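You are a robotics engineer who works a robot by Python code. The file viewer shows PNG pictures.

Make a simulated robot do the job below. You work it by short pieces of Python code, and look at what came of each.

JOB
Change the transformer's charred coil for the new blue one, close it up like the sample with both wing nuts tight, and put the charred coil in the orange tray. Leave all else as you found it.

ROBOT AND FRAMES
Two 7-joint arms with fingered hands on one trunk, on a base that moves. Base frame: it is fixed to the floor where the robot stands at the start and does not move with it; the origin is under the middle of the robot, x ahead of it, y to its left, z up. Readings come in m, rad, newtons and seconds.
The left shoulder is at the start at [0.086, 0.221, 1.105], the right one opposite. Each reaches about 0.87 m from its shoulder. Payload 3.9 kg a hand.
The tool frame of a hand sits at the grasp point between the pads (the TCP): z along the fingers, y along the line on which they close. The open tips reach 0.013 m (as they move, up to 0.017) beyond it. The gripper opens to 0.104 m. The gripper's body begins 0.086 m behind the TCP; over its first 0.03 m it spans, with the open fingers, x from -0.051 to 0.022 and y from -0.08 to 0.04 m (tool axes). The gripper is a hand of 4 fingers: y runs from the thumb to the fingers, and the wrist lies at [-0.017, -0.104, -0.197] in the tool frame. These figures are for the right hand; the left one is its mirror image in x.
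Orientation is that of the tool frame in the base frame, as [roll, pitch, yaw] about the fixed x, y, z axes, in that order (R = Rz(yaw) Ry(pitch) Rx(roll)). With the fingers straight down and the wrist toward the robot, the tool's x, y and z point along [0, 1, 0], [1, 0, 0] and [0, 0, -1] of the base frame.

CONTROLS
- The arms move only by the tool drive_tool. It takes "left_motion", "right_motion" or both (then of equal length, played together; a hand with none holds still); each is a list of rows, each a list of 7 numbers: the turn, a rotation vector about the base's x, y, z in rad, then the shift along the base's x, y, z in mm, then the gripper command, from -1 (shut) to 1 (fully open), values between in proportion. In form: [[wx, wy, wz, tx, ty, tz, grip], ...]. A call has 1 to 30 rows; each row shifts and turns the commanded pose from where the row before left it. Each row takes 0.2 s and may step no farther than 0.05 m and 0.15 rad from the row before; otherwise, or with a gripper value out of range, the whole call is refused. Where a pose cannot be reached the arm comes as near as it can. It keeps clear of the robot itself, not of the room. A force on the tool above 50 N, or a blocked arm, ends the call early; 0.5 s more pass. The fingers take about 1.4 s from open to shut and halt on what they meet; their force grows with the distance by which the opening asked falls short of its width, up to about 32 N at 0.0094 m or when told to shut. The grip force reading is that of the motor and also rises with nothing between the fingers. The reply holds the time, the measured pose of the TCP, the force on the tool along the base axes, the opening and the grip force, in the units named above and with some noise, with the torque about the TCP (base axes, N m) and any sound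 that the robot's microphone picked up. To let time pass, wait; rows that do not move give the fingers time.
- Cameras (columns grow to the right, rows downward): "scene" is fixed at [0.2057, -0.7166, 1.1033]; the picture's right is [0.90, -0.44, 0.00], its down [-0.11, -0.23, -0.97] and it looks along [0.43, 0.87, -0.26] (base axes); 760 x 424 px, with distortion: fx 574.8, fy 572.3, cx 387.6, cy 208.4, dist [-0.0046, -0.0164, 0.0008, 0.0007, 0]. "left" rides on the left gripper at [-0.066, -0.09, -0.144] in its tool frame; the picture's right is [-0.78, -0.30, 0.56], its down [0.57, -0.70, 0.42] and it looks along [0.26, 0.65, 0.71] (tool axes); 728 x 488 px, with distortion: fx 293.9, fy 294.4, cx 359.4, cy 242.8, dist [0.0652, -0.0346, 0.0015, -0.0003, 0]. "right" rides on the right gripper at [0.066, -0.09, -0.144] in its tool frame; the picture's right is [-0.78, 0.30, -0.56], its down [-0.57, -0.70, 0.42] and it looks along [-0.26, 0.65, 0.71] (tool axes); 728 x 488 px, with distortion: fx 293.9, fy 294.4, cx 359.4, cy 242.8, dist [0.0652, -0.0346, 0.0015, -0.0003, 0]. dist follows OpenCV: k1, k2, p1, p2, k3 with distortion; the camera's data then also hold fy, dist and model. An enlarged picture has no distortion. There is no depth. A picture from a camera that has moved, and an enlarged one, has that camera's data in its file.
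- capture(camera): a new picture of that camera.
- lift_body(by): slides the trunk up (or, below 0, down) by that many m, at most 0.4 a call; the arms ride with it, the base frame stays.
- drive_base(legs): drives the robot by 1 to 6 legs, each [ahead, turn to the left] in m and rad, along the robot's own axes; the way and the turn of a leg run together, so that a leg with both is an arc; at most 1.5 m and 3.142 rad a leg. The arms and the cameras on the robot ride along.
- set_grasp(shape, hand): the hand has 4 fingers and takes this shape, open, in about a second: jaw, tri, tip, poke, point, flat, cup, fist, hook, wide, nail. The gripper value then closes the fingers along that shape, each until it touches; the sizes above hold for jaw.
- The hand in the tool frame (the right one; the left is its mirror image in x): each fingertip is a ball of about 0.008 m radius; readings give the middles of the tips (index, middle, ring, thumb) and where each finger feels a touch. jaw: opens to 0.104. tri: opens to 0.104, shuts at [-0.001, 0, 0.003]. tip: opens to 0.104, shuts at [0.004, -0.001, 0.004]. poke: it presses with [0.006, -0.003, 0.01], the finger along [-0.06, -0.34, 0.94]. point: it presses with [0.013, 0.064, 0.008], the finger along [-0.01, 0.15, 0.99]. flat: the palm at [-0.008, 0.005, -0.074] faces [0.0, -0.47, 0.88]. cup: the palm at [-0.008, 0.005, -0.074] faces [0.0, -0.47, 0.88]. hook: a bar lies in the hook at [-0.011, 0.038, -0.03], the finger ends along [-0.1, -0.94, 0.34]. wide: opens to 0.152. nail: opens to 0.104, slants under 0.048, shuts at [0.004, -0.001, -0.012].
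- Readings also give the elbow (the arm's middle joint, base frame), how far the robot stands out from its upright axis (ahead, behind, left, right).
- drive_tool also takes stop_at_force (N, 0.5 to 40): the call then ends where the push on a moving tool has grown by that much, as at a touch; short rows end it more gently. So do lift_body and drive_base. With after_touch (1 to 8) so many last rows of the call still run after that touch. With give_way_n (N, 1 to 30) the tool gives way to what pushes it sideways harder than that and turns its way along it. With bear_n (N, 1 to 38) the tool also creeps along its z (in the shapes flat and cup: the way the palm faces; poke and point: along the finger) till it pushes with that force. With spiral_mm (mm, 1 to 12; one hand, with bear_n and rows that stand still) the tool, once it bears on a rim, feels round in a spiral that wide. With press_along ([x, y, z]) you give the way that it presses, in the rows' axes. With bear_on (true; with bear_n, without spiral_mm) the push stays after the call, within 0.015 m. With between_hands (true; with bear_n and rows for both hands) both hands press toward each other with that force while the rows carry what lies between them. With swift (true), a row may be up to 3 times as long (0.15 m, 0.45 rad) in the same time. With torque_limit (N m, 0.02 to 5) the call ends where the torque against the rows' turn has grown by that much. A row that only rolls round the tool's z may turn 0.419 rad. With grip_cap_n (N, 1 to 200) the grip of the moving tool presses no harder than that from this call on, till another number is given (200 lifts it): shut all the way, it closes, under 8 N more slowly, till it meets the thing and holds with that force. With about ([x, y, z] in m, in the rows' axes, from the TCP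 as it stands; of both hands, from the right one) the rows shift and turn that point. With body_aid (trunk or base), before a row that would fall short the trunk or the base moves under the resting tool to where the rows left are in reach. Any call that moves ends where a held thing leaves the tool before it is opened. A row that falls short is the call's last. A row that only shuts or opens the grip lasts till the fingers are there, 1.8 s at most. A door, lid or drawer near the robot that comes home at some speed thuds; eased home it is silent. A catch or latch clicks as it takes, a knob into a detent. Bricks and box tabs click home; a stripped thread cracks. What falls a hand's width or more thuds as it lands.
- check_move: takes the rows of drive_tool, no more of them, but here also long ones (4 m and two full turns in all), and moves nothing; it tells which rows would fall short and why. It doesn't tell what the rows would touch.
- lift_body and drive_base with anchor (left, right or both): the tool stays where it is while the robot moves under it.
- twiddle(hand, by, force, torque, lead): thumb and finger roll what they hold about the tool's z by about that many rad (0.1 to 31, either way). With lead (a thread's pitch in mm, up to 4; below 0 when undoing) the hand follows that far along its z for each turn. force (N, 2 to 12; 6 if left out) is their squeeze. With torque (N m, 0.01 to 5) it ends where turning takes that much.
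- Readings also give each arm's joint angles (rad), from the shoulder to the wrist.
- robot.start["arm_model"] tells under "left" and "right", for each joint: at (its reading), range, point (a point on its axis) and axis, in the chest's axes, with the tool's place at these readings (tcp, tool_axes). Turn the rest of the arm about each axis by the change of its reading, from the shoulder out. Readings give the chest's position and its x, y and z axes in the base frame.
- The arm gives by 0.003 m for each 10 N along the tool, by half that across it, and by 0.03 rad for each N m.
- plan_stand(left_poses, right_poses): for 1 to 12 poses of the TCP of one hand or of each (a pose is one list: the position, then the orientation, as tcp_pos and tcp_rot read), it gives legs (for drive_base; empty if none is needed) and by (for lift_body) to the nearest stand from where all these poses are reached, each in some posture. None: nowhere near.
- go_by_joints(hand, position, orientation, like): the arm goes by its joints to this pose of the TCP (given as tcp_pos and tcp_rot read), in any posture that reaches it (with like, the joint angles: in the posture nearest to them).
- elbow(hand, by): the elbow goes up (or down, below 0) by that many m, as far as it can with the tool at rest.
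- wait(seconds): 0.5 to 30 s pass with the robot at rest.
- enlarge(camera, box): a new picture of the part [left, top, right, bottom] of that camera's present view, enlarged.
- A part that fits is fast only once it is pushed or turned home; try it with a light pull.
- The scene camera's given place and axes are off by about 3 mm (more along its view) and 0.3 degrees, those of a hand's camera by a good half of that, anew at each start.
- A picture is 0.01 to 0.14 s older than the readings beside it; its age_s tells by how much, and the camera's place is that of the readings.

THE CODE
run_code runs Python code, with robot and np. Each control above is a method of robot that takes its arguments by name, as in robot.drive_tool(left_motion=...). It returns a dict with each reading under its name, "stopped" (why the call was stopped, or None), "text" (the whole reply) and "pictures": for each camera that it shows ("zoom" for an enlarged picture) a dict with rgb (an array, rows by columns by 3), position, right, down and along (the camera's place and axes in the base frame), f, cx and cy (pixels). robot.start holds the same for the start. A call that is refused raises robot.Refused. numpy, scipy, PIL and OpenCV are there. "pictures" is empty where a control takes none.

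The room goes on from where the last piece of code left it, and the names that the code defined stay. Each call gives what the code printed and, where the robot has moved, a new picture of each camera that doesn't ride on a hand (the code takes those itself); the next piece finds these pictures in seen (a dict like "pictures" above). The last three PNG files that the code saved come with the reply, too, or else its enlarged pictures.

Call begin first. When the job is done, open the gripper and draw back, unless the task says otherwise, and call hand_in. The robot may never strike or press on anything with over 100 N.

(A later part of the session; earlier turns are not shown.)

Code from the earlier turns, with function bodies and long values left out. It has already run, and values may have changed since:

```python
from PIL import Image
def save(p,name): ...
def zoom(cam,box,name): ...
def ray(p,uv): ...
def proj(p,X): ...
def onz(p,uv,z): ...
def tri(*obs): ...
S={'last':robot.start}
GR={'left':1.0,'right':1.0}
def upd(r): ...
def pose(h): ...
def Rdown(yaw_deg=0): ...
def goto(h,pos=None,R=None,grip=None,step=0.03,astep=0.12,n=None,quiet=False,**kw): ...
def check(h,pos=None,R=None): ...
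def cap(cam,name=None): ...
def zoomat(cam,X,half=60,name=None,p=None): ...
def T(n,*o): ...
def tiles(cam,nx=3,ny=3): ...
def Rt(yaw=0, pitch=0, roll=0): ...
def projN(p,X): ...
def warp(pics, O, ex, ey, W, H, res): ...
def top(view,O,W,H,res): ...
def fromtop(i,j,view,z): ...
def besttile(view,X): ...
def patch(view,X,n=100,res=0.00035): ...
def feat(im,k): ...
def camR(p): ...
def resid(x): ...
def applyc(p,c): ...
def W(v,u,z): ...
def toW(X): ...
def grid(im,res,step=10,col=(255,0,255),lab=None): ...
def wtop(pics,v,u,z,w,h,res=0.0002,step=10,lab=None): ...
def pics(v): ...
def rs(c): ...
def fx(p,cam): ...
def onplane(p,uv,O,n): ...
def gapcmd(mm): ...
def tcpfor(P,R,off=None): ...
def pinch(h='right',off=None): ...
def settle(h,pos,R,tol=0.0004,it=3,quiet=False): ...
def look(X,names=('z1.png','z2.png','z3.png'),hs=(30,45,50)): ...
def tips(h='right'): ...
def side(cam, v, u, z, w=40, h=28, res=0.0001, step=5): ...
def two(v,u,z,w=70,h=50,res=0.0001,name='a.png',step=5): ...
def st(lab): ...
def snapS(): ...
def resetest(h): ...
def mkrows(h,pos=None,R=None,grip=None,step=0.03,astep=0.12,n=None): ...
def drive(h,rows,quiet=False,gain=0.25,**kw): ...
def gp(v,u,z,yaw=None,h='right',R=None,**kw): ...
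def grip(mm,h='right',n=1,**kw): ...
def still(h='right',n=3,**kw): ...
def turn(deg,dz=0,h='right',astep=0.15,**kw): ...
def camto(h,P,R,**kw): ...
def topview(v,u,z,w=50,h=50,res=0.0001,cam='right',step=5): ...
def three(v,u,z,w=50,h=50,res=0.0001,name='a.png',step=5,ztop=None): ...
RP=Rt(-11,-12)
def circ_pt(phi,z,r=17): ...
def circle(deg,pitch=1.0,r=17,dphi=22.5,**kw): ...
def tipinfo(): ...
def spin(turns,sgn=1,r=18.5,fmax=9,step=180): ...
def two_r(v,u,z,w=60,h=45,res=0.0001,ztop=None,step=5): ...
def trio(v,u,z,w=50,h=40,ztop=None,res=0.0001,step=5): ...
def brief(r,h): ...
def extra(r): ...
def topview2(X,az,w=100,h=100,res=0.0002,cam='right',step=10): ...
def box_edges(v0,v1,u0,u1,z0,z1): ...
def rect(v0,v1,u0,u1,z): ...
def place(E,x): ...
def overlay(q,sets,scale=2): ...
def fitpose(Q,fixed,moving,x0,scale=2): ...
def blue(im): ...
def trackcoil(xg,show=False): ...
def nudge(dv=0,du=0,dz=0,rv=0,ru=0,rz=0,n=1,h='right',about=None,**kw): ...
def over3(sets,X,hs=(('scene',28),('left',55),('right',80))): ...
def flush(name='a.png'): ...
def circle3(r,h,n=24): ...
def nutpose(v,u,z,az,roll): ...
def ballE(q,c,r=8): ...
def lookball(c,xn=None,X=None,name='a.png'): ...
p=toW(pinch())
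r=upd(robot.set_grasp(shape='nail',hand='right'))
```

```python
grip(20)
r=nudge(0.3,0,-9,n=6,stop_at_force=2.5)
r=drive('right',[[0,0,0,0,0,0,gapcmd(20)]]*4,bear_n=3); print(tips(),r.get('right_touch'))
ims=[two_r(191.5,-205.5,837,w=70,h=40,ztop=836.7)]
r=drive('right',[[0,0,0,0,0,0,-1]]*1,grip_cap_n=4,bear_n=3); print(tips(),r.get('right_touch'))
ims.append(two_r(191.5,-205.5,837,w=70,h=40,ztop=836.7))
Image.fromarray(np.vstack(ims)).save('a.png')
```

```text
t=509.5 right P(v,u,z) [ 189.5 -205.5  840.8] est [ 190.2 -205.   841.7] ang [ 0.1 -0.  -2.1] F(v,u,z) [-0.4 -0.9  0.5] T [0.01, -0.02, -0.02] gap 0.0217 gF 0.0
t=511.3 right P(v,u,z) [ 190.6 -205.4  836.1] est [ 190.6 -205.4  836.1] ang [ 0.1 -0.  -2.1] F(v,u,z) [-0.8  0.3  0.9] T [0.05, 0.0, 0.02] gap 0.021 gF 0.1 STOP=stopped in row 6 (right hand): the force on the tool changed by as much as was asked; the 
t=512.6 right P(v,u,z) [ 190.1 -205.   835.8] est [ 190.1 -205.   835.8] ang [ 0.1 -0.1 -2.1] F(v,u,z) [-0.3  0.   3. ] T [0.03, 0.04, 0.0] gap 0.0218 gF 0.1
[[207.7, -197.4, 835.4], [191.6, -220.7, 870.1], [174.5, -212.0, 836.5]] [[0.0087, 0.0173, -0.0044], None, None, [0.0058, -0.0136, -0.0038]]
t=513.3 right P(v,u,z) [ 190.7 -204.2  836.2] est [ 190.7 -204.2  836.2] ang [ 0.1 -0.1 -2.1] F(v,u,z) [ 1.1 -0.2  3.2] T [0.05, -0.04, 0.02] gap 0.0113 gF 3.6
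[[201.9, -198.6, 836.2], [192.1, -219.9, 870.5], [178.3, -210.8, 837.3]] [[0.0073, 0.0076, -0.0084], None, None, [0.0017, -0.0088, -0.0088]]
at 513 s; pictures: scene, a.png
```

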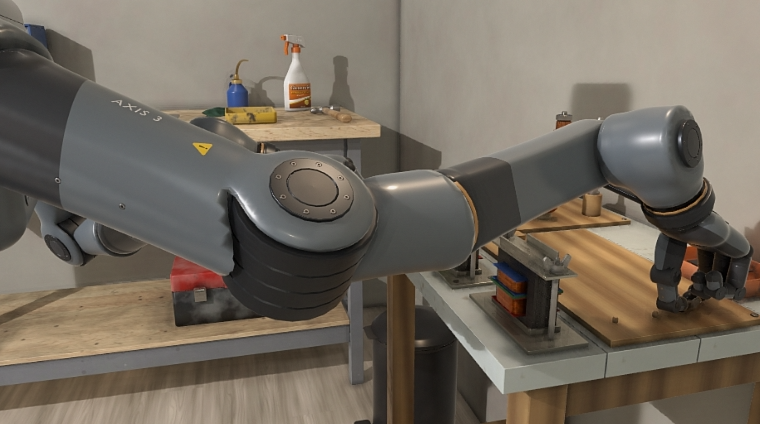

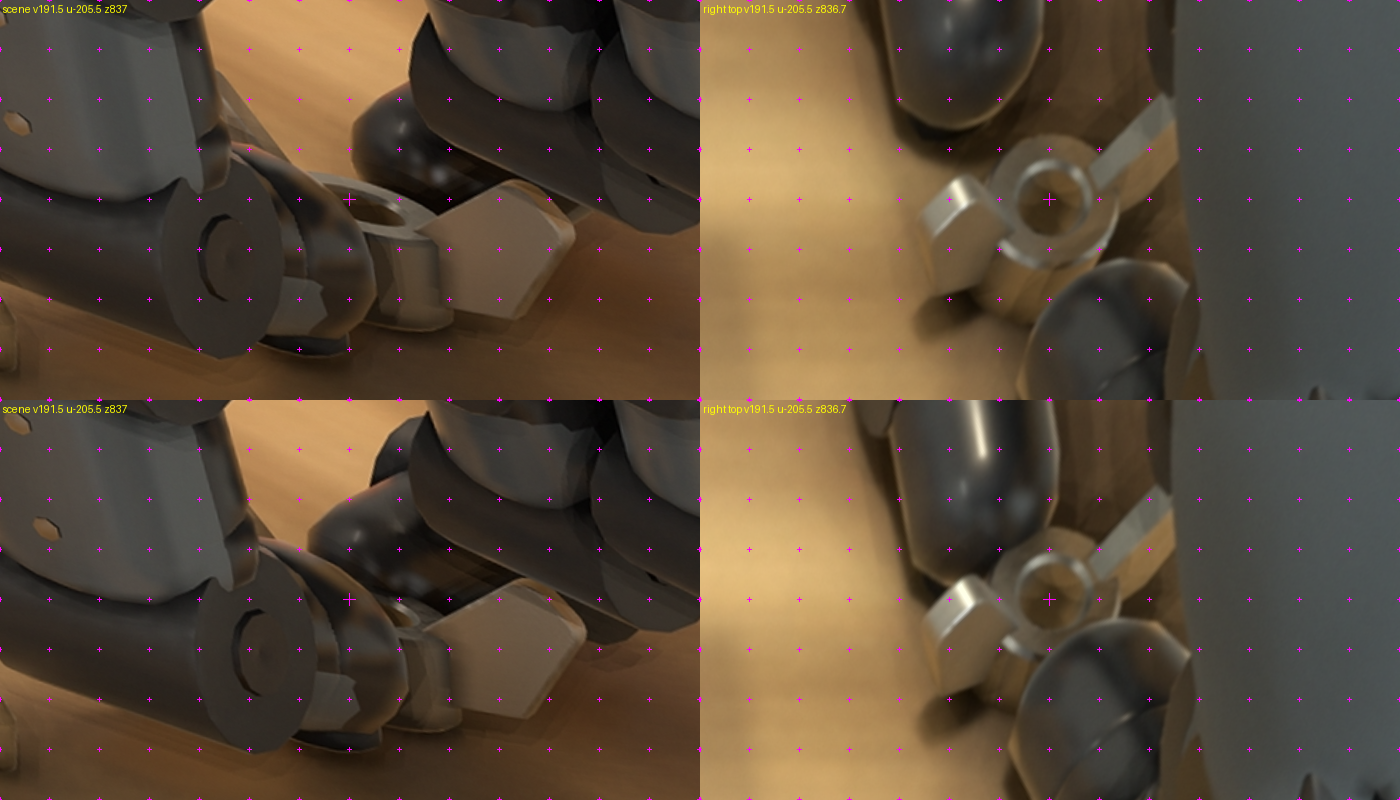

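```python
r=nudge(0,0,5,n=3); print(tips(),r.get('right_touch'))
ims=[two_r(191.5,-205.5,841,w=70,h=40,ztop=841)]
r=upd(robot.wait(seconds=4)); print(r['right_finger_gap'],r['right_gripper_force'],tips(),r.get('right_touch'))
ims.append(two_r(191.5,-205.5,841,w=70,h=40,ztop=841))
Image.fromarray(np.vstack(ims)).save('a.png')
```

```text
t=514.4 right P(v,u,z) [ 190.2 -204.6  839.8] est [ 190.7 -204.2  841.2] ang [ 0.1 -0.  -2.1] F(v,u,z) [-1.   0.1 -0.6] T [-0.03, -0.02, -0.03] gap 0.0089 gF 4.0
[[201.5, -199.0, 839.8], [191.9, -220.6, 879.9], [177.9, -211.2, 840.9]] [[0.0049, 0.0036, -0.0123], None, None, [-0.0007, -0.0079, -0.0134]]
0.0089 3.0 [[201.6, -199.1, 839.8], [191.8, -220.4, 880.7], [178.0, -211.3, 840.9]] [[0.0053, 0.0034, -0.0129], None, None, [-0.0001, -0.0087, -0.0131]]
at 518 s; pictures: scene, a.png
```

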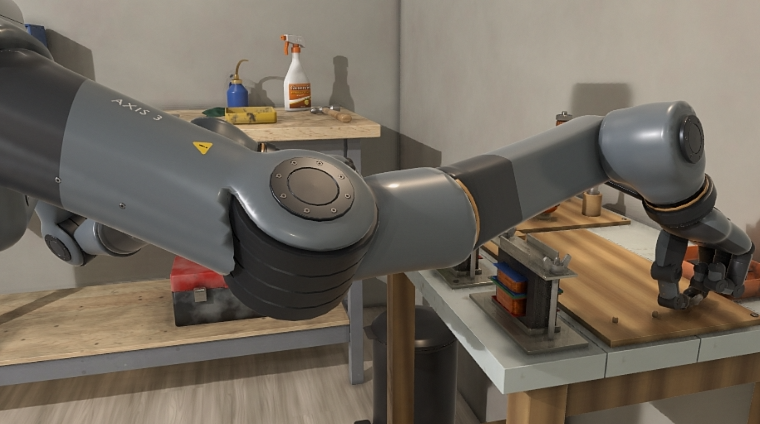

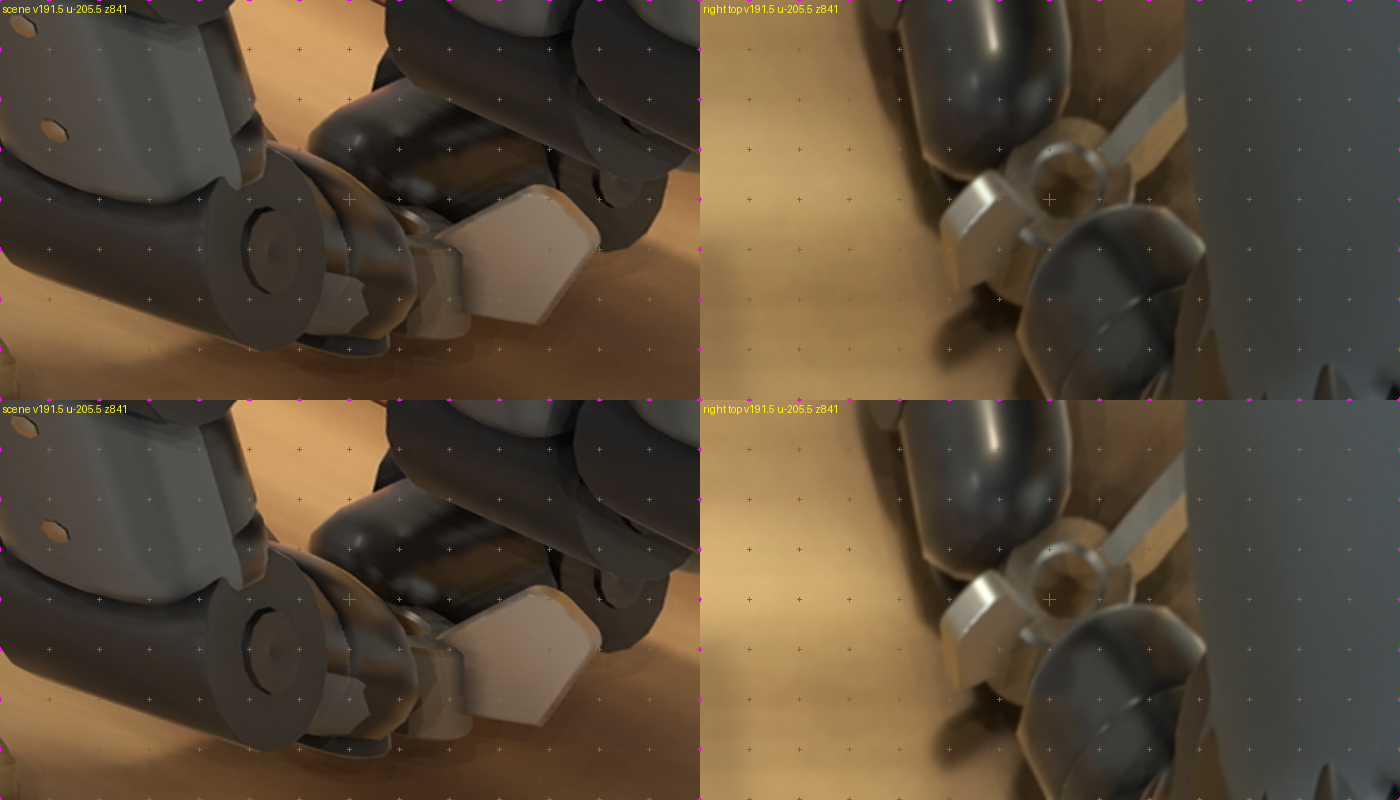

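```python
gp(190,-204,870,-2,step=0.008); gp(130,-60,875,-11,step=0.012); gp(130,-56,945,-11,step=0.012); gp(-1,-55,945,-11,step=0.012); gp(-1,-55,926,-11,step=0.005)
print(tips(),S['last'].get('right_touch'))
Image.fromarray(trio(0,-56,918,50,44,ztop=926)).save('a.png')
```

```text
t=519.6 right P(v,u,z) [ 191.  -205.   868.6] est [ 190.3 -204.3  869.7] ang [ 0.1 -0.  -2.1] F(v,u,z) [ 0.6 -0.4  0.1] T [-0.01, 0.0, -0.01] gap 0.0089 gF 3.1
t=522.8 right P(v,u,z) [129.  -60.8 876.1] est [129.7 -60.2 875.3] ang [  0.   -0.  -10.8] F(v,u,z) [-0.8  0.4 -0.6] T [-0.04, 0.01, -0.01] gap 0.0089 gF 3.4
t=524.4 right P(v,u,z) [130.4 -56.4 944.5] est [130.1 -56.1 944.9] ang [  0.1  -0.  -10.7] F(v,u,z) [ 0.5 -0.7 -0.5] T [0.02, 0.01, -0.01] gap 0.0089 gF 3.1
t=527.0 right P(v,u,z) [ -1.3 -55.7 943.6] est [ -1.1 -55.2 944.7] ang [  0.1  -0.1 -10.8] F(v,u,z) [ 0.3  0.6 -0.7] T [0.01, 0.04, -0.01] gap 0.0089 gF 2.9
t=528.0 right P(v,u,z) [ -0.4 -54.5 925.4] est [ -0.8 -54.9 925.9] ang [  0.2  -0.  -11.2] F(v,u,z) [ 0.6  0.1 -0.6] T [-0.04, 0.0, -0.03] gap 0.0089 gF 2.8
[[11.6, -50.7, 925.4], [-1.4, -70.3, 966.3], [-13.6, -59.1, 926.5]] [[0.0044, 0.004, -0.0117], None, None, [-0.0003, -0.0076, -0.014]]
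at 528 s; pictures: scene, a.png
```

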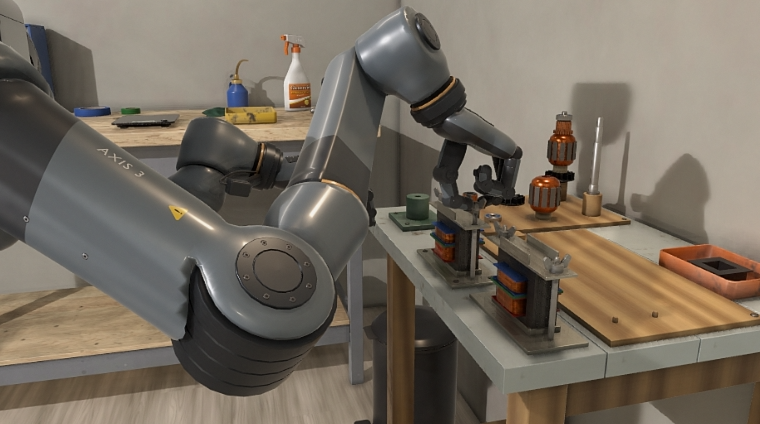

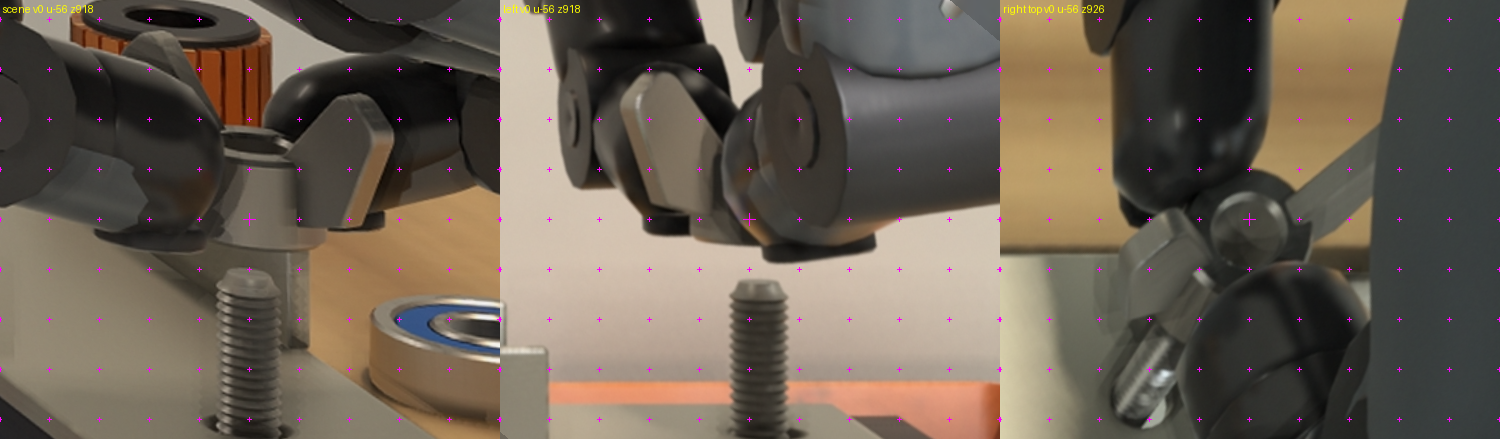

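```python
nudge(-0.5,0,-3.5,n=2)
Image.fromarray(trio(0,-56,915,50,44,ztop=922.5)).save('a.png')
```

```text
t=528.7 right P(v,u,z) [ -1.3 -54.8 921.7] est [ -1.3 -54.9 922.4] ang [  0.2   0.1 -11.2] F(v,u,z) [ 0.3 -0.  -0.9] T [-0.01, -0.04, -0.03] gap 0.0089 gF 2.9
at 529 s; pictures: scene, a.png
```

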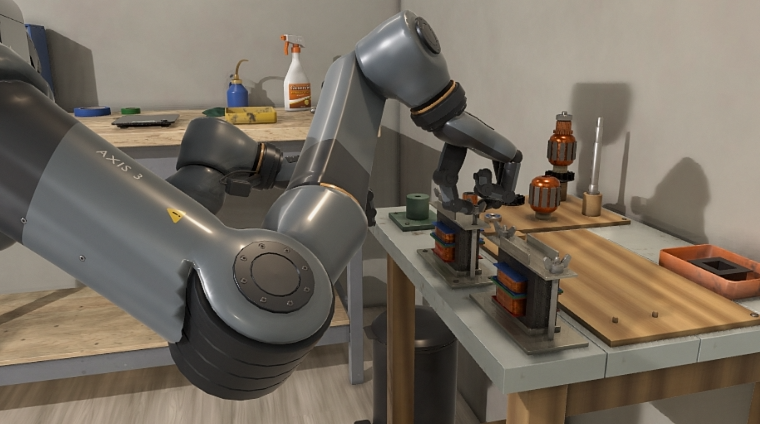

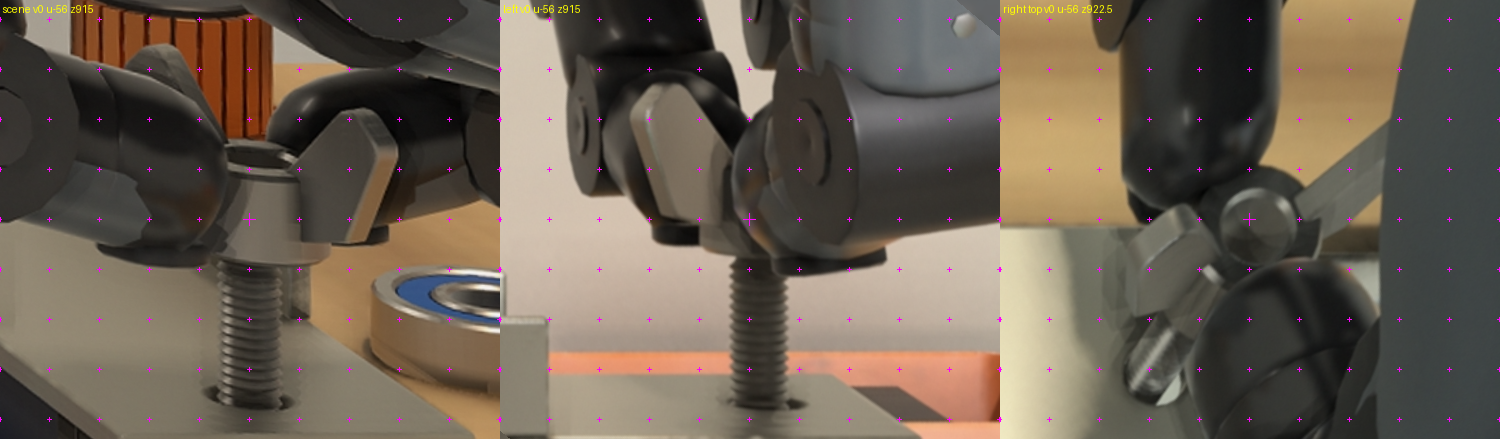

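```python
nudge(-0.3,0.8,0)
r=nudge(0,0,-9,n=6,stop_at_force=2.5); print(S['last'].get('right_touch'))
Image.fromarray(trio(0,-56,910,50,44,ztop=913)).save('a.png')
```

```text
t=529.2 right P(v,u,z) [ -2.4 -54.7 920.4] est [ -1.6 -54.1 922.4] ang [  0.2  -0.  -11.2] F(v,u,z) [-0.3 -0.7 -0.4] T [0.01, 0.01, 0.03] gap 0.0089 gF 3.0
t=531.1 right P(v,u,z) [ -1.2 -52.2 912.7] est [ -1.6 -54.1 913.4] ang [  0.2  -0.  -11.2] F(v,u,z) [ 0.5 -1.2 -1. ] T [0.0, -0.01, 0.02] gap 0.0088 gF 3.1
[[0.0036, 0.0046, -0.0113], None, None, [0.0005, -0.0083, -0.0132]]
at 531 s; pictures: scene, a.png
```

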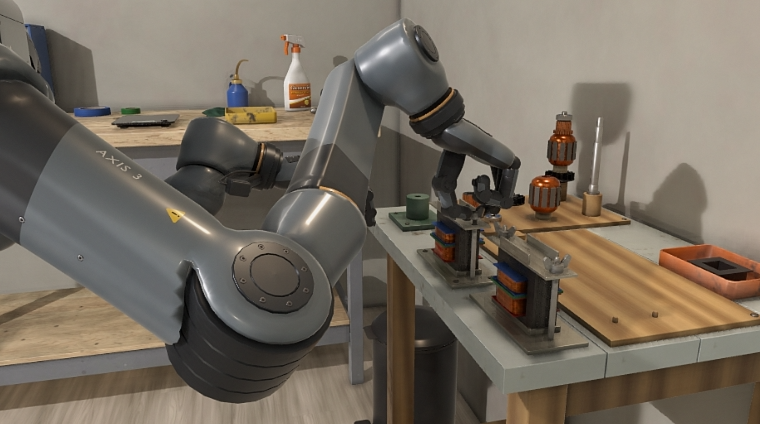

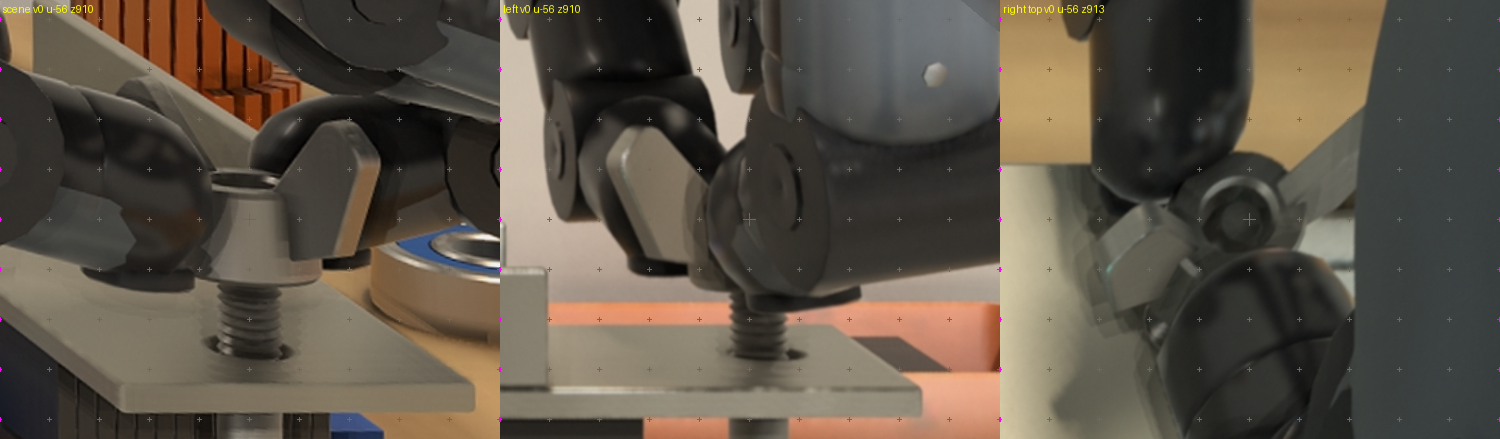

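```python
r=nudge(0,-1,-2.5,n=3,stop_at_force=2.5)
drive('right',[[0,0,0,0,0,0,gapcmd(m)] for m in (11,14,17,20,24)])
p=toW(pinch()); gp(p[0],p[1],945,-11,step=0.008); gp(0,-50,990,-11)
r=upd(robot.set_grasp(shape='poke',hand='right')); GR['right']=1.0
OFF=np.array([0.007,0.001,0.003])
r=gp(12,-52,945,R=RP); print(r['right_elbow'],r['right_fingertips'][0])
Image.fromarray(trio(0,-56,912,50,44,ztop=918)).save('a.png')
```

```text
t=531.9 right P(v,u,z) [ -1.2 -53.6 910. ] est [ -1.6 -55.1 910.9] ang [  0.2  -0.  -11.2] F(v,u,z) [ 0.5 -0.7 -0.9] T [0.0, 0.01, -0.03] gap 0.0083 gF 3.0
t=533.9 right P(v,u,z) [ -1.  -53.9 909.6] est [ -1.6 -55.1 910.9] ang [  0.2  -0.  -11.2] F(v,u,z) [0.  0.3 0.6] T [-0.01, 0.01, -0.05] gap 0.0253 gF 0.0
t=535.2 right P(v,u,z) [ -2.2 -53.3 945. ] est [ -1.3 -53.8 945. ] ang [  0.2  -0.  -11.2] F(v,u,z) [-0.1 -0.5  0.7] T [-0.02, 0.01, 0.0] gap 0.0255 gF 0.1
t=536.1 right P(v,u,z) [ -0.1 -50.  988.2] est [ -0.  -50.  989.6] ang [  0.1   0.1 -11.2] F(v,u,z) [ 0.6  0.3 -0.7] T [0.06, 0.03, 0.01] gap 0.0255 gF 0.1
t=538.6 right P(v,u,z) [ 10.7 -51.2 943.4] est [ 11.7 -51.8 944.6] ang [ -0.1 -12.1 -11. ] F(v,u,z) [ 0.5 -0.1 -0.8] T [0.02, -0.01, 0.0] gap 0.0 gF 0.0
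[0.273, -0.3709, 0.9413] [0.0065, -0.0113, -0.0014]
at 539 s; pictures: scene, a.png
```

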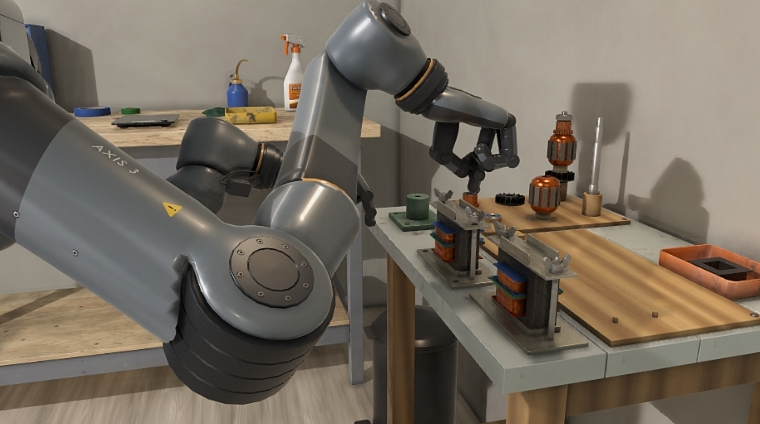

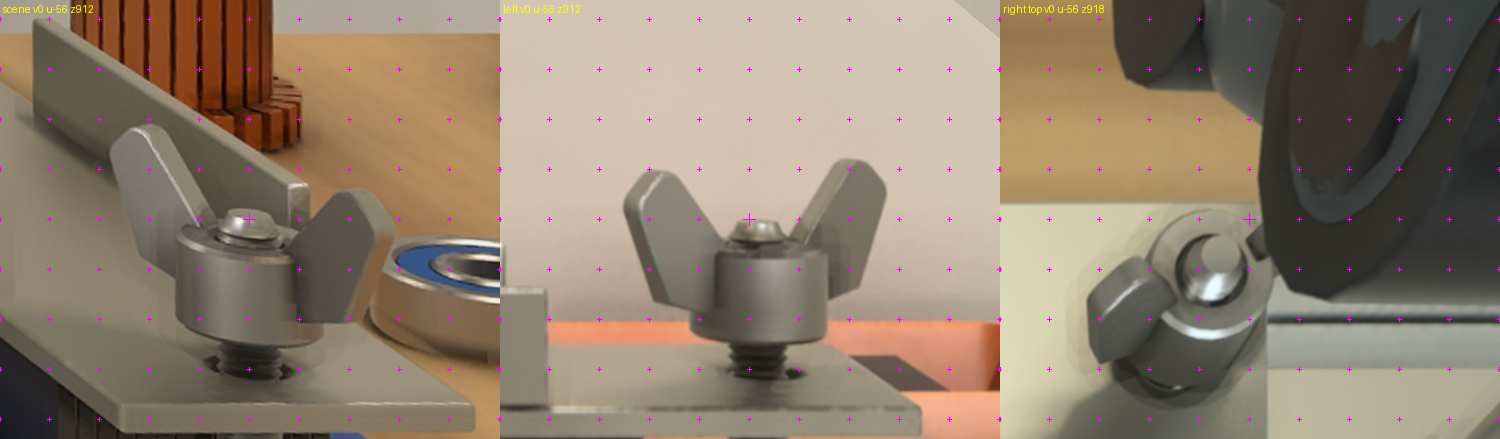

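```python
gp(12,-52,985,R=RP); print(S['last']['right_fingertips'])
r=upd(robot.set_grasp(shape='tri',hand='right')); GR['right']=1.0; grip(22,quiet=True)
r=upd(robot.set_grasp(shape='poke',hand='right')); GR['right']=1.0; print(r['right_fingertips'])
r=gp(12,-52,945,R=RP); print(r['right_fingertips'])
```

```text
t=539.5 right P(v,u,z) [  9.  -50.  986.3] est [ 11.2 -51.5 985.3] ang [ -0.1 -12.1 -11. ] F(v,u,z) [-0.1 -0.5  0.6] T [-0.01, 0.03, 0.02] gap 0.0 gF 0.0
[[0.0065, -0.0113, -0.0014], [-0.01, -0.0043, -0.0455], [-0.0301, -0.0071, -0.0538], [0.0163, -0.0013, -0.0341]]
[[0.0075, 0.0043, 0.0057], [-0.0111, -0.0024, -0.041], [-0.0302, -0.0071, -0.0474], [0.0139, -0.0005, -0.0351]]
t=545.0 right P(v,u,z) [ 12.5 -51.  944.7] est [ 12.1 -51.7 944.9] ang [ -0.1 -12.1 -11. ] F(v,u,z) [-0.7  0.2 -0.4] T [-0.03, 0.0, 0.0] gap 0.0 gF 0.0
[[0.0069, 0.0003, 0.0033], [-0.0109, -0.0034, -0.046], [-0.0297, -0.0069, -0.0535], [0.0072, -0.0028, -0.0404]]
at 545 s; pictures: scene
```

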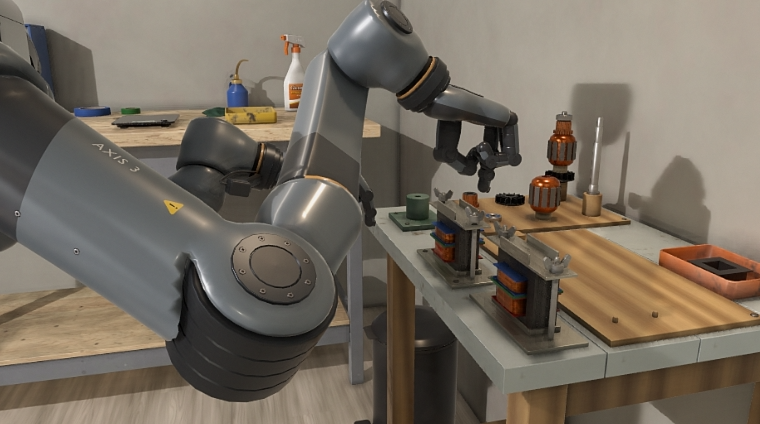

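```python
ST={'phi':32.,'z':913.,'u':-55.5}
w=toW(circ_pt(32,913,18))
gp(w[0],w[1],926,R=RP); gp(w[0],w[1],913,R=RP,step=0.004,stop_at_force=3)
ims=[]
for i in range(5):
    r=circle(-90,r=18,pitch=0.5,stop_at_force=7,quiet=True); tipinfo(); extra(r)
    ims.append(np.vstack([side('scene',0,-56,908,32,32),side('left',0,-56,908,32,32)]))
    if r['stopped']: print(r['stopped']); break
Image.fromarray(np.hstack(ims)).save('a.png'); print(ST)
```

```text
t=545.8 right P(v,u,z) [ 14.5 -45.4 926.5] est [ 15.1 -45.8 926.1] ang [ -0.1 -12.1 -11. ] F(v,u,z) [-0.   0.1  0.1] T [-0.01, 0.01, 0.0] gap 0.0 gF 0.1
t=547.0 right P(v,u,z) [ 14.9 -46.  912.9] est [ 15.2 -46.  913. ] ang [ -0.1 -12.1 -11. ] F(v,u,z) [ 0.2  0.4 -0.3] T [0.01, 0.01, 0.01] gap 0.0 gF 0.0
    phi cmd 302 tip phi 309 r 18.1 z 911.6 Ft 1.5 Fz -0.1 T [-0.01, 0.02, -0.02] tip [7.4 0.8 2.8]
    phi cmd 212 tip phi 205 r 23.3 z 912.8 Ft 1.1 Fz 1.3 T [0.05, -0.01, 0.04] tip [ 6.7 -5.7  0.9]
    phi cmd 122 tip phi 124 r 17.9 z 913.2 Ft 0.0 Fz 0.8 T [0.01, -0.01, -0.02] tip [6.4 0.5 3.2]
    phi cmd 32 tip phi 34 r 16.4 z 913.2 Ft 1.3 Fz 0.7 T [0.01, 0.0, 0.01] tip [6.4 0.5 3.2]
    phi cmd 302 tip phi 308 r 21.9 z 910.0 Ft 1.2 Fz -0.4 T [0.01, -0.01, -0.04] tip [6.8 3.1 4.7]
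{'phi': -418.0, 'z': 912.375, 'u': -55.5}
at 556 s; pictures: scene, a.png
```

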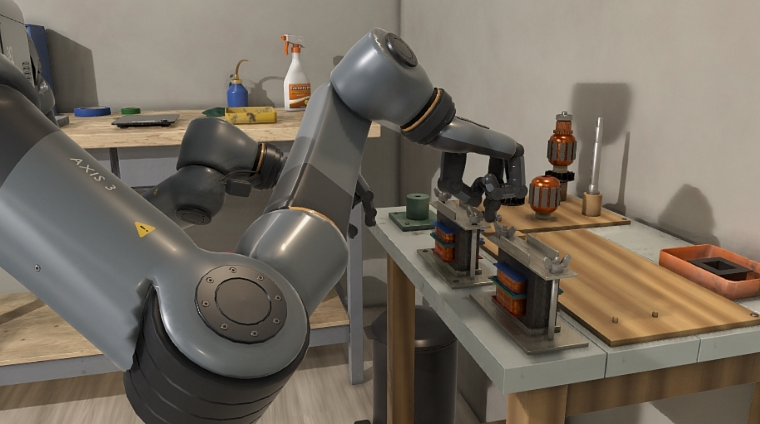

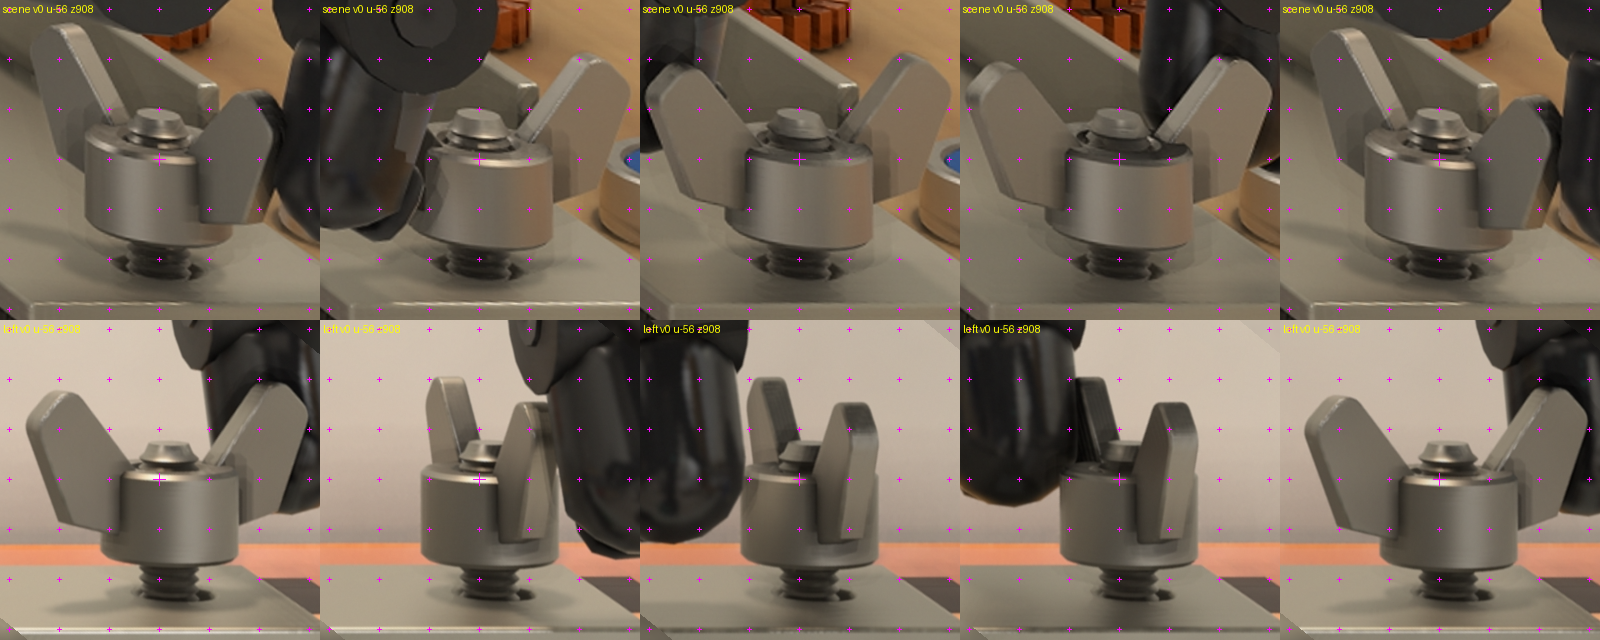

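```python
ST['v']=1.5
def circ_pt(phi,z,r=17): return W(ST.get('v',0)+r*np.cos(np.radians(phi)),ST['u']+r*np.sin(np.radians(phi)),z)
ims=[]
for i in range(10):
    r=circle(-90,r=17,pitch=1,stop_at_force=7,quiet=True); tipinfo(); extra(r)
    if i%2==1 or r['stopped']: ims.append(np.vstack([side('scene',0,-56,908,32,32),side('left',0,-56,908,32,32)]))
    if r['stopped']: print(r['stopped']); break
Image.fromarray(np.hstack(ims)).save('a.png'); print(ST,r['right_elbow'])
```

```text
phi cmd 212 tip phi 218 r 17.9 z 911.7 Ft 1.8 Fz 0.1 T [-0.04, 0.02, -0.01] tip [ 7.  -0.2  3.4]
    phi cmd 122 tip phi 124 r 16.6 z 912.1 Ft 3.4 Fz 1.2 T [0.02, 0.0, -0.03] tip [ 7.2 -0.8  3.1]
    phi cmd 32 tip phi 26 r 20.6 z 913.9 Ft 1.6 Fz 0.0 T [0.02, 0.0, -0.01] tip [7.1 1.8 3.4]
    phi cmd 302 tip phi 302 r 16.8 z 911.8 Ft -0.6 Fz -0.8 T [0.04, 0.04, 0.02] tip [ 7.1 -0.3  2.7]
    phi cmd 212 tip phi 217 r 16.0 z 908.9 Ft 1.0 Fz 0.6 T [0.0, -0.01, -0.02] tip [ 7.1 -0.3  2.7]
    phi cmd 122 tip phi 124 r 17.3 z 910.1 Ft 2.4 Fz 0.4 T [-0.01, 0.0, -0.02] tip [ 6.9 -1.1  3.3]
    phi cmd 32 tip phi 37 r 17.4 z 910.3 Ft 2.4 Fz -0.1 T [0.02, 0.01, 0.0] tip [7.2 0.4 3.1]
    phi cmd 302 tip phi 309 r 19.6 z 909.5 Ft 1.2 Fz -1.0 T [0.0, -0.01, -0.03] tip [7.1 2.3 3.8]
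    phi cmd 212 tip phi 211 r 17.1 z 908.3 Ft 1.6 Fz -0.4 T [-0.03, 0.0, 0.02] tip [ 6.8 -1.2  3.3]
    phi cmd 122 tip phi 129 r 17.4 z 910.5 Ft 2.4 Fz 0.6 T [0.04, -0.01, -0.01] tip [ 5.9 -2.4  1.5]
{'phi': -1318.0, 'z': 909.875, 'u': -55.5, 'v': 1.5} [0.2589, -0.3709, 0.9261]
at 571 s; pictures: scene, a.png
```

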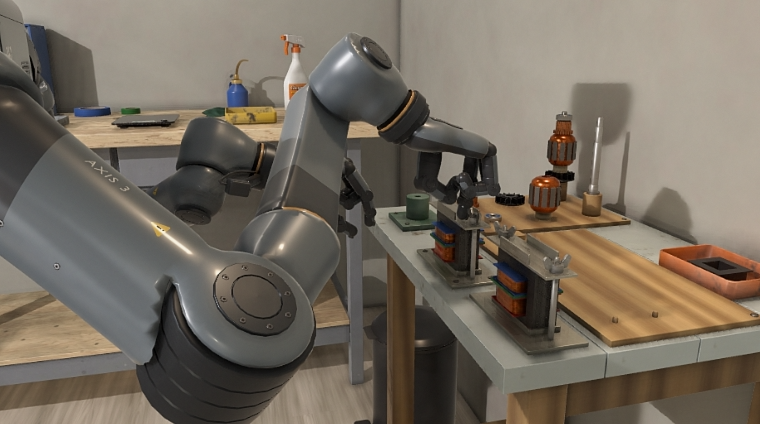

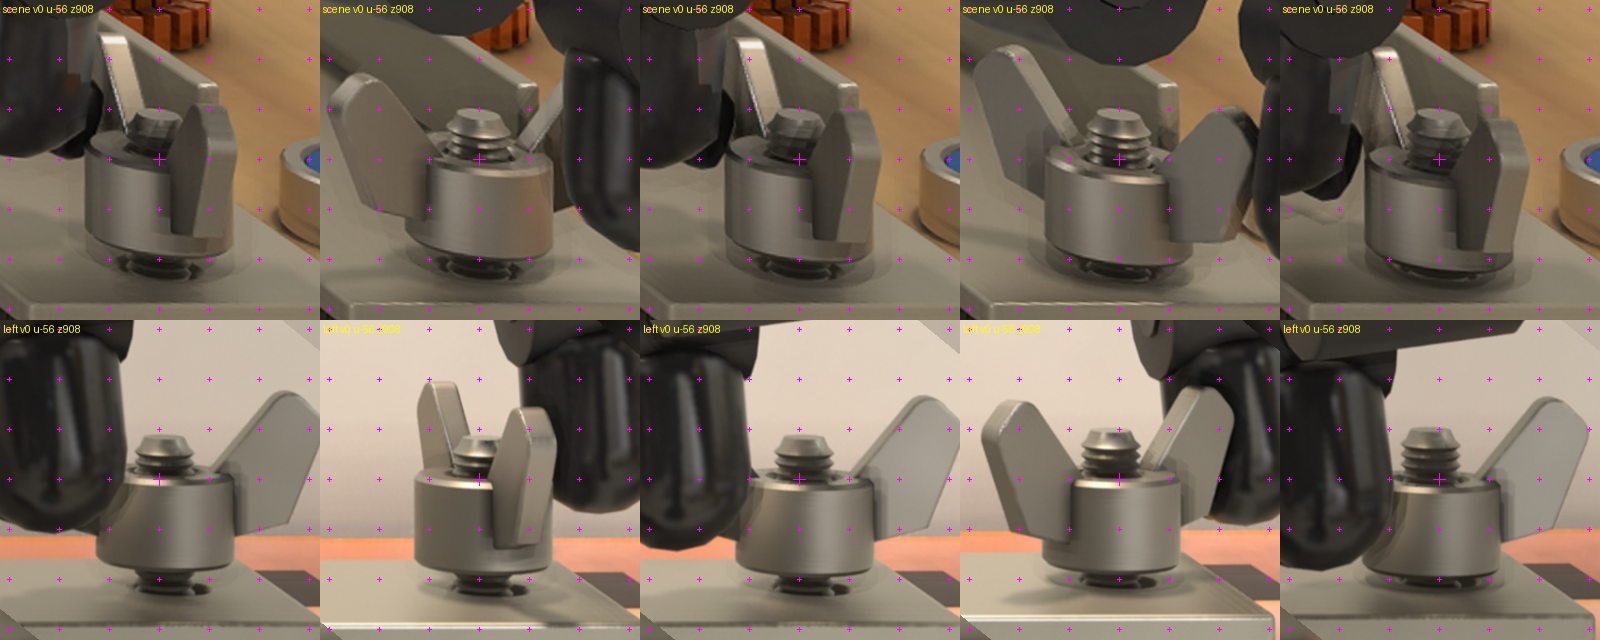

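```python
ims=[]; ST['z']=909.3
for i in range(12):
    r=circle(-45,r=16.5,pitch=0.5,stop_at_force=5,quiet=True); tipinfo(); extra(r)
    F=np.array(r['right_contact_force']); hard=np.hypot(F[0],F[1])>4.5
    if i%3==2 or r['stopped'] or hard: ims.append(np.vstack([side('scene',0,-56,908,32,32),side('left',0,-56,908,32,32)]))
    if r['stopped'] or hard: print(r['stopped']); break
Image.fromarray(np.hstack(ims)).save('a.png'); print(ST,r['right_elbow'])
```

```text
phi cmd 77 tip phi 75 r 15.7 z 907.6 Ft 2.8 Fz 0.6 T [0.01, 0.02, 0.04] tip [ 6.8 -0.5  3.1]
    phi cmd 32 tip phi 27 r 18.9 z 906.4 Ft 0.7 Fz 0.3 T [-0.03, 0.0, -0.03] tip [7.6 1.1 4. ]
    phi cmd 347 tip phi 345 r 19.1 z 907.6 Ft -0.7 Fz 1.2 T [-0.01, 0.02, -0.05] tip [7.4 0.2 3.4]
    phi cmd 302 tip phi 306 r 16.1 z 907.6 Ft -0.6 Fz 0.1 T [-0.02, 0.0, -0.01] tip [7.4 0.2 3.4]
    phi cmd 257 tip phi 261 r 15.5 z 907.8 Ft -0.0 Fz 0.2 T [0.04, -0.02, -0.01] tip [7.4 0.2 3.4]
    phi cmd 212 tip phi 216 r 16.2 z 908.4 Ft 1.0 Fz -0.2 T [-0.01, 0.04, -0.07] tip [7.4 0.2 3.4]
stopped at phi -167.1
    phi cmd 212 tip phi 191 r 14.1 z 908.5 Ft -0.2 Fz 0.3 T [-0.04, -0.02, -0.02] tip [7.4 0.2 3.4]
stopped in row 2 (right hand): the force on the tool changed by as much as was asked; the commanded pose now lies on the row's line, as far along as the tool got
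{'phi': -1588.0, 'z': 908.925, 'u': -55.5, 'v': 1.5, 'stopphi': np.float64(-167.0629886406229)} [0.248, -0.3827, 0.9261]
at 579 s; pictures: scene, a.png
```

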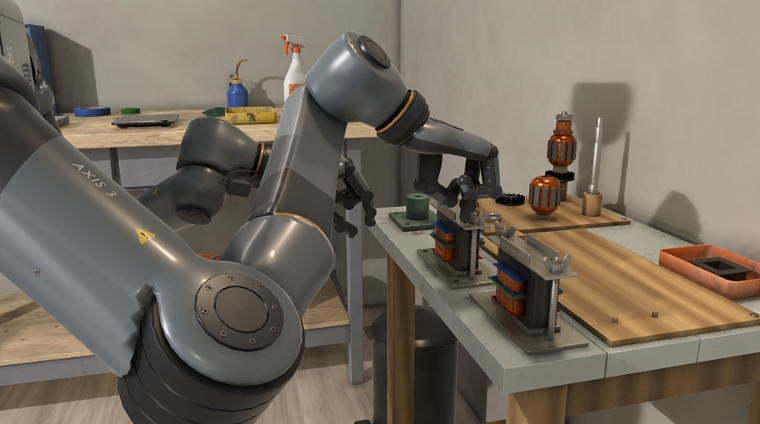

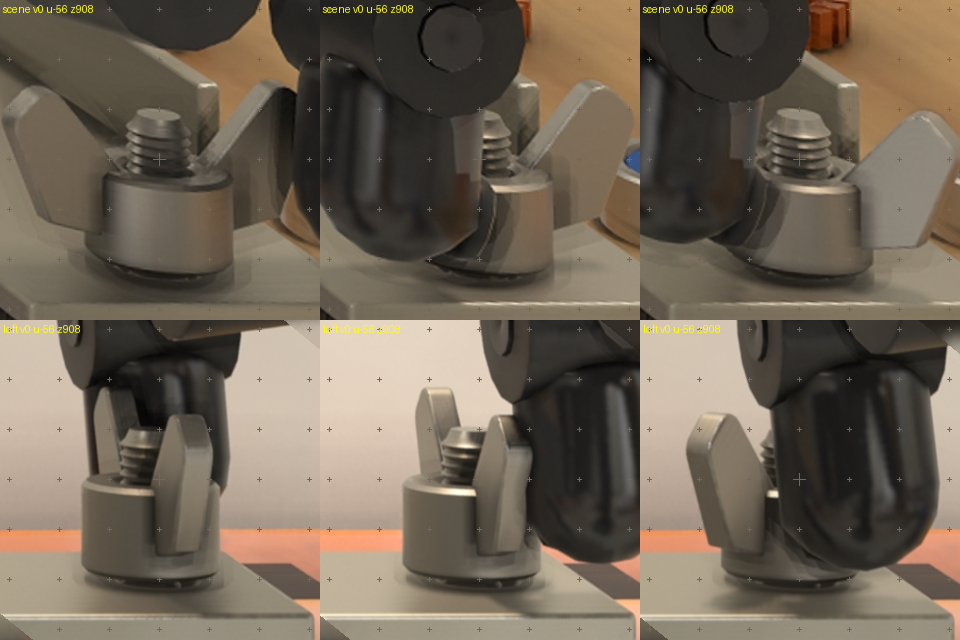

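```python
w=toW(pinch()); gp(w[0]-3,w[1]-2,910,R=RP); gp(w[0]-3,w[1]-2,950,R=RP,step=0.012)
r=upd(robot.elbow(hand='right',by=0.08)); resetest('right'); print(r['right_elbow'])
ST={'phi':38.,'z':912.5,'u':56.0,'v':0.0}
w=toW(circ_pt(38,912.5,17.5))
gp(w[0],w[1],950,R=RP); gp(w[0],w[1],935,R=RP); gp(w[0],w[1],925,R=RP); gp(w[0],w[1],912.5,R=RP,step=0.004,stop_at_force=3)
ims=[np.vstack([side('scene',0,56,908,32,32),side('left',0,56,908,32,32)])]
for i in range(8):
    r=circle(-90,r=16.8,pitch=1,stop_at_force=7,quiet=True); tipinfo(); extra(r)
    if i%2==1 or r['stopped']: ims.append(np.vstack([side('scene',0,56,908,32,32),side('left',0,56,908,32,32)]))
    if r['stopped']: print(r['stopped']); break
Image.fromarray(np.hstack(ims)).save('a.png'); print(ST,r['right_elbow'])
```

```text
t=580.1 right P(v,u,z) [-17.5 -61.  910.2] est [-16.5 -60.6 910.1] ang [ -0.2 -11.9 -10.7] F(v,u,z) [0.5 0.3 0.1] T [-0.01, 0.01, -0.01] gap 0.0 gF 0.0
t=581.3 right P(v,u,z) [-17.8 -60.2 949.3] est [-16.6 -60.4 949.8] ang [  0.3 -12.1 -10.8] F(v,u,z) [-0.5  0.7 -0.2] T [-0.03, -0.01, -0.02] gap 0.0 gF 0.0
[0.2662, -0.4321, 1.0135]
t=583.9 right P(v,u,z) [ 15.3  64.6 949.3] est [ 14.2  66.2 949.8] ang [  0.1 -11.8 -10.8] F(v,u,z) [-0.2 -0.4 -0.6] T [0.01, 0.01, -0.01] gap 0.0 gF 0.0
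t=584.4 right P(v,u,z) [ 16.4  64.1 935.7] est [ 14.4  66.1 935.2] ang [  0.2 -11.9 -10.8] F(v,u,z) [1.2 0.4 0.1] T [-0.04, 0.0, -0.02] gap 0.0 gF 0.1
t=585.0 right P(v,u,z) [ 14.8  65.1 926.3] est [ 14.   66.4 925.3] ang [  0.2 -11.9 -10.8] F(v,u,z) [ 0.4  0.2 -0.8] T [-0.01, 0.0, 0.03] gap 0.0 gF 0.1
t=586.3 right P(v,u,z) [ 12.7  65.3 912.3] est [ 13.5  66.4 912.4] ang [ -0.1 -11.8 -11.2] F(v,u,z) [1.  0.5 0.8] T [0.0, -0.02, -0.03] gap 0.0 gF 0.1
    phi cmd 308 tip phi 312 r 17.6 z 911.8 Ft 2.3 Fz 0.9 T [0.01, 0.02, 0.01] tip [6.8 1.9 4.7]
    phi cmd 218 tip phi 217 r 20.0 z 912.3 Ft 1.1 Fz 1.3 T [0.02, 0.0, 0.03] tip [ 5.7 -2.7  2.3]
    phi cmd 128 tip phi 132 r 17.2 z 912.5 Ft 2.2 Fz 0.7 T [-0.03, 0.0, 0.01] tip [6.9 0.  2.5]
    phi cmd 38 tip phi 51 r 15.9 z 911.0 Ft 2.0 Fz 0.5 T [0.02, 0.0, -0.01] tip [6.9 0.  2.5]
    phi cmd 308 tip phi 314 r 20.1 z 908.6 Ft 2.3 Fz 0.9 T [0.02, -0.01, -0.07] tip [7.1 2.9 3.6]
    phi cmd 218 tip phi 216 r 19.1 z 909.8 Ft -0.3 Fz 0.3 T [-0.05, -0.02, 0.03] tip [ 6.9 -0.6  3.2]
    phi cmd 128 tip phi 139 r 19.5 z 909.1 Ft -0.0 Fz -0.1 T [-0.01, 0.0, 0.0] tip [ 6.9 -0.6  3.2]
    phi cmd 38 tip phi 45 r 13.4 z 909.0 Ft 2.2 Fz 0.2 T [-0.01, 0.03, 0.02] tip [ 6.9 -0.6  3.2]
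{'phi': -682.0, 'z': 910.5, 'u': 56.0, 'v': 0.0} [0.3381, -0.3246, 1.0024]
at 599 s; pictures: scene, a.png
```

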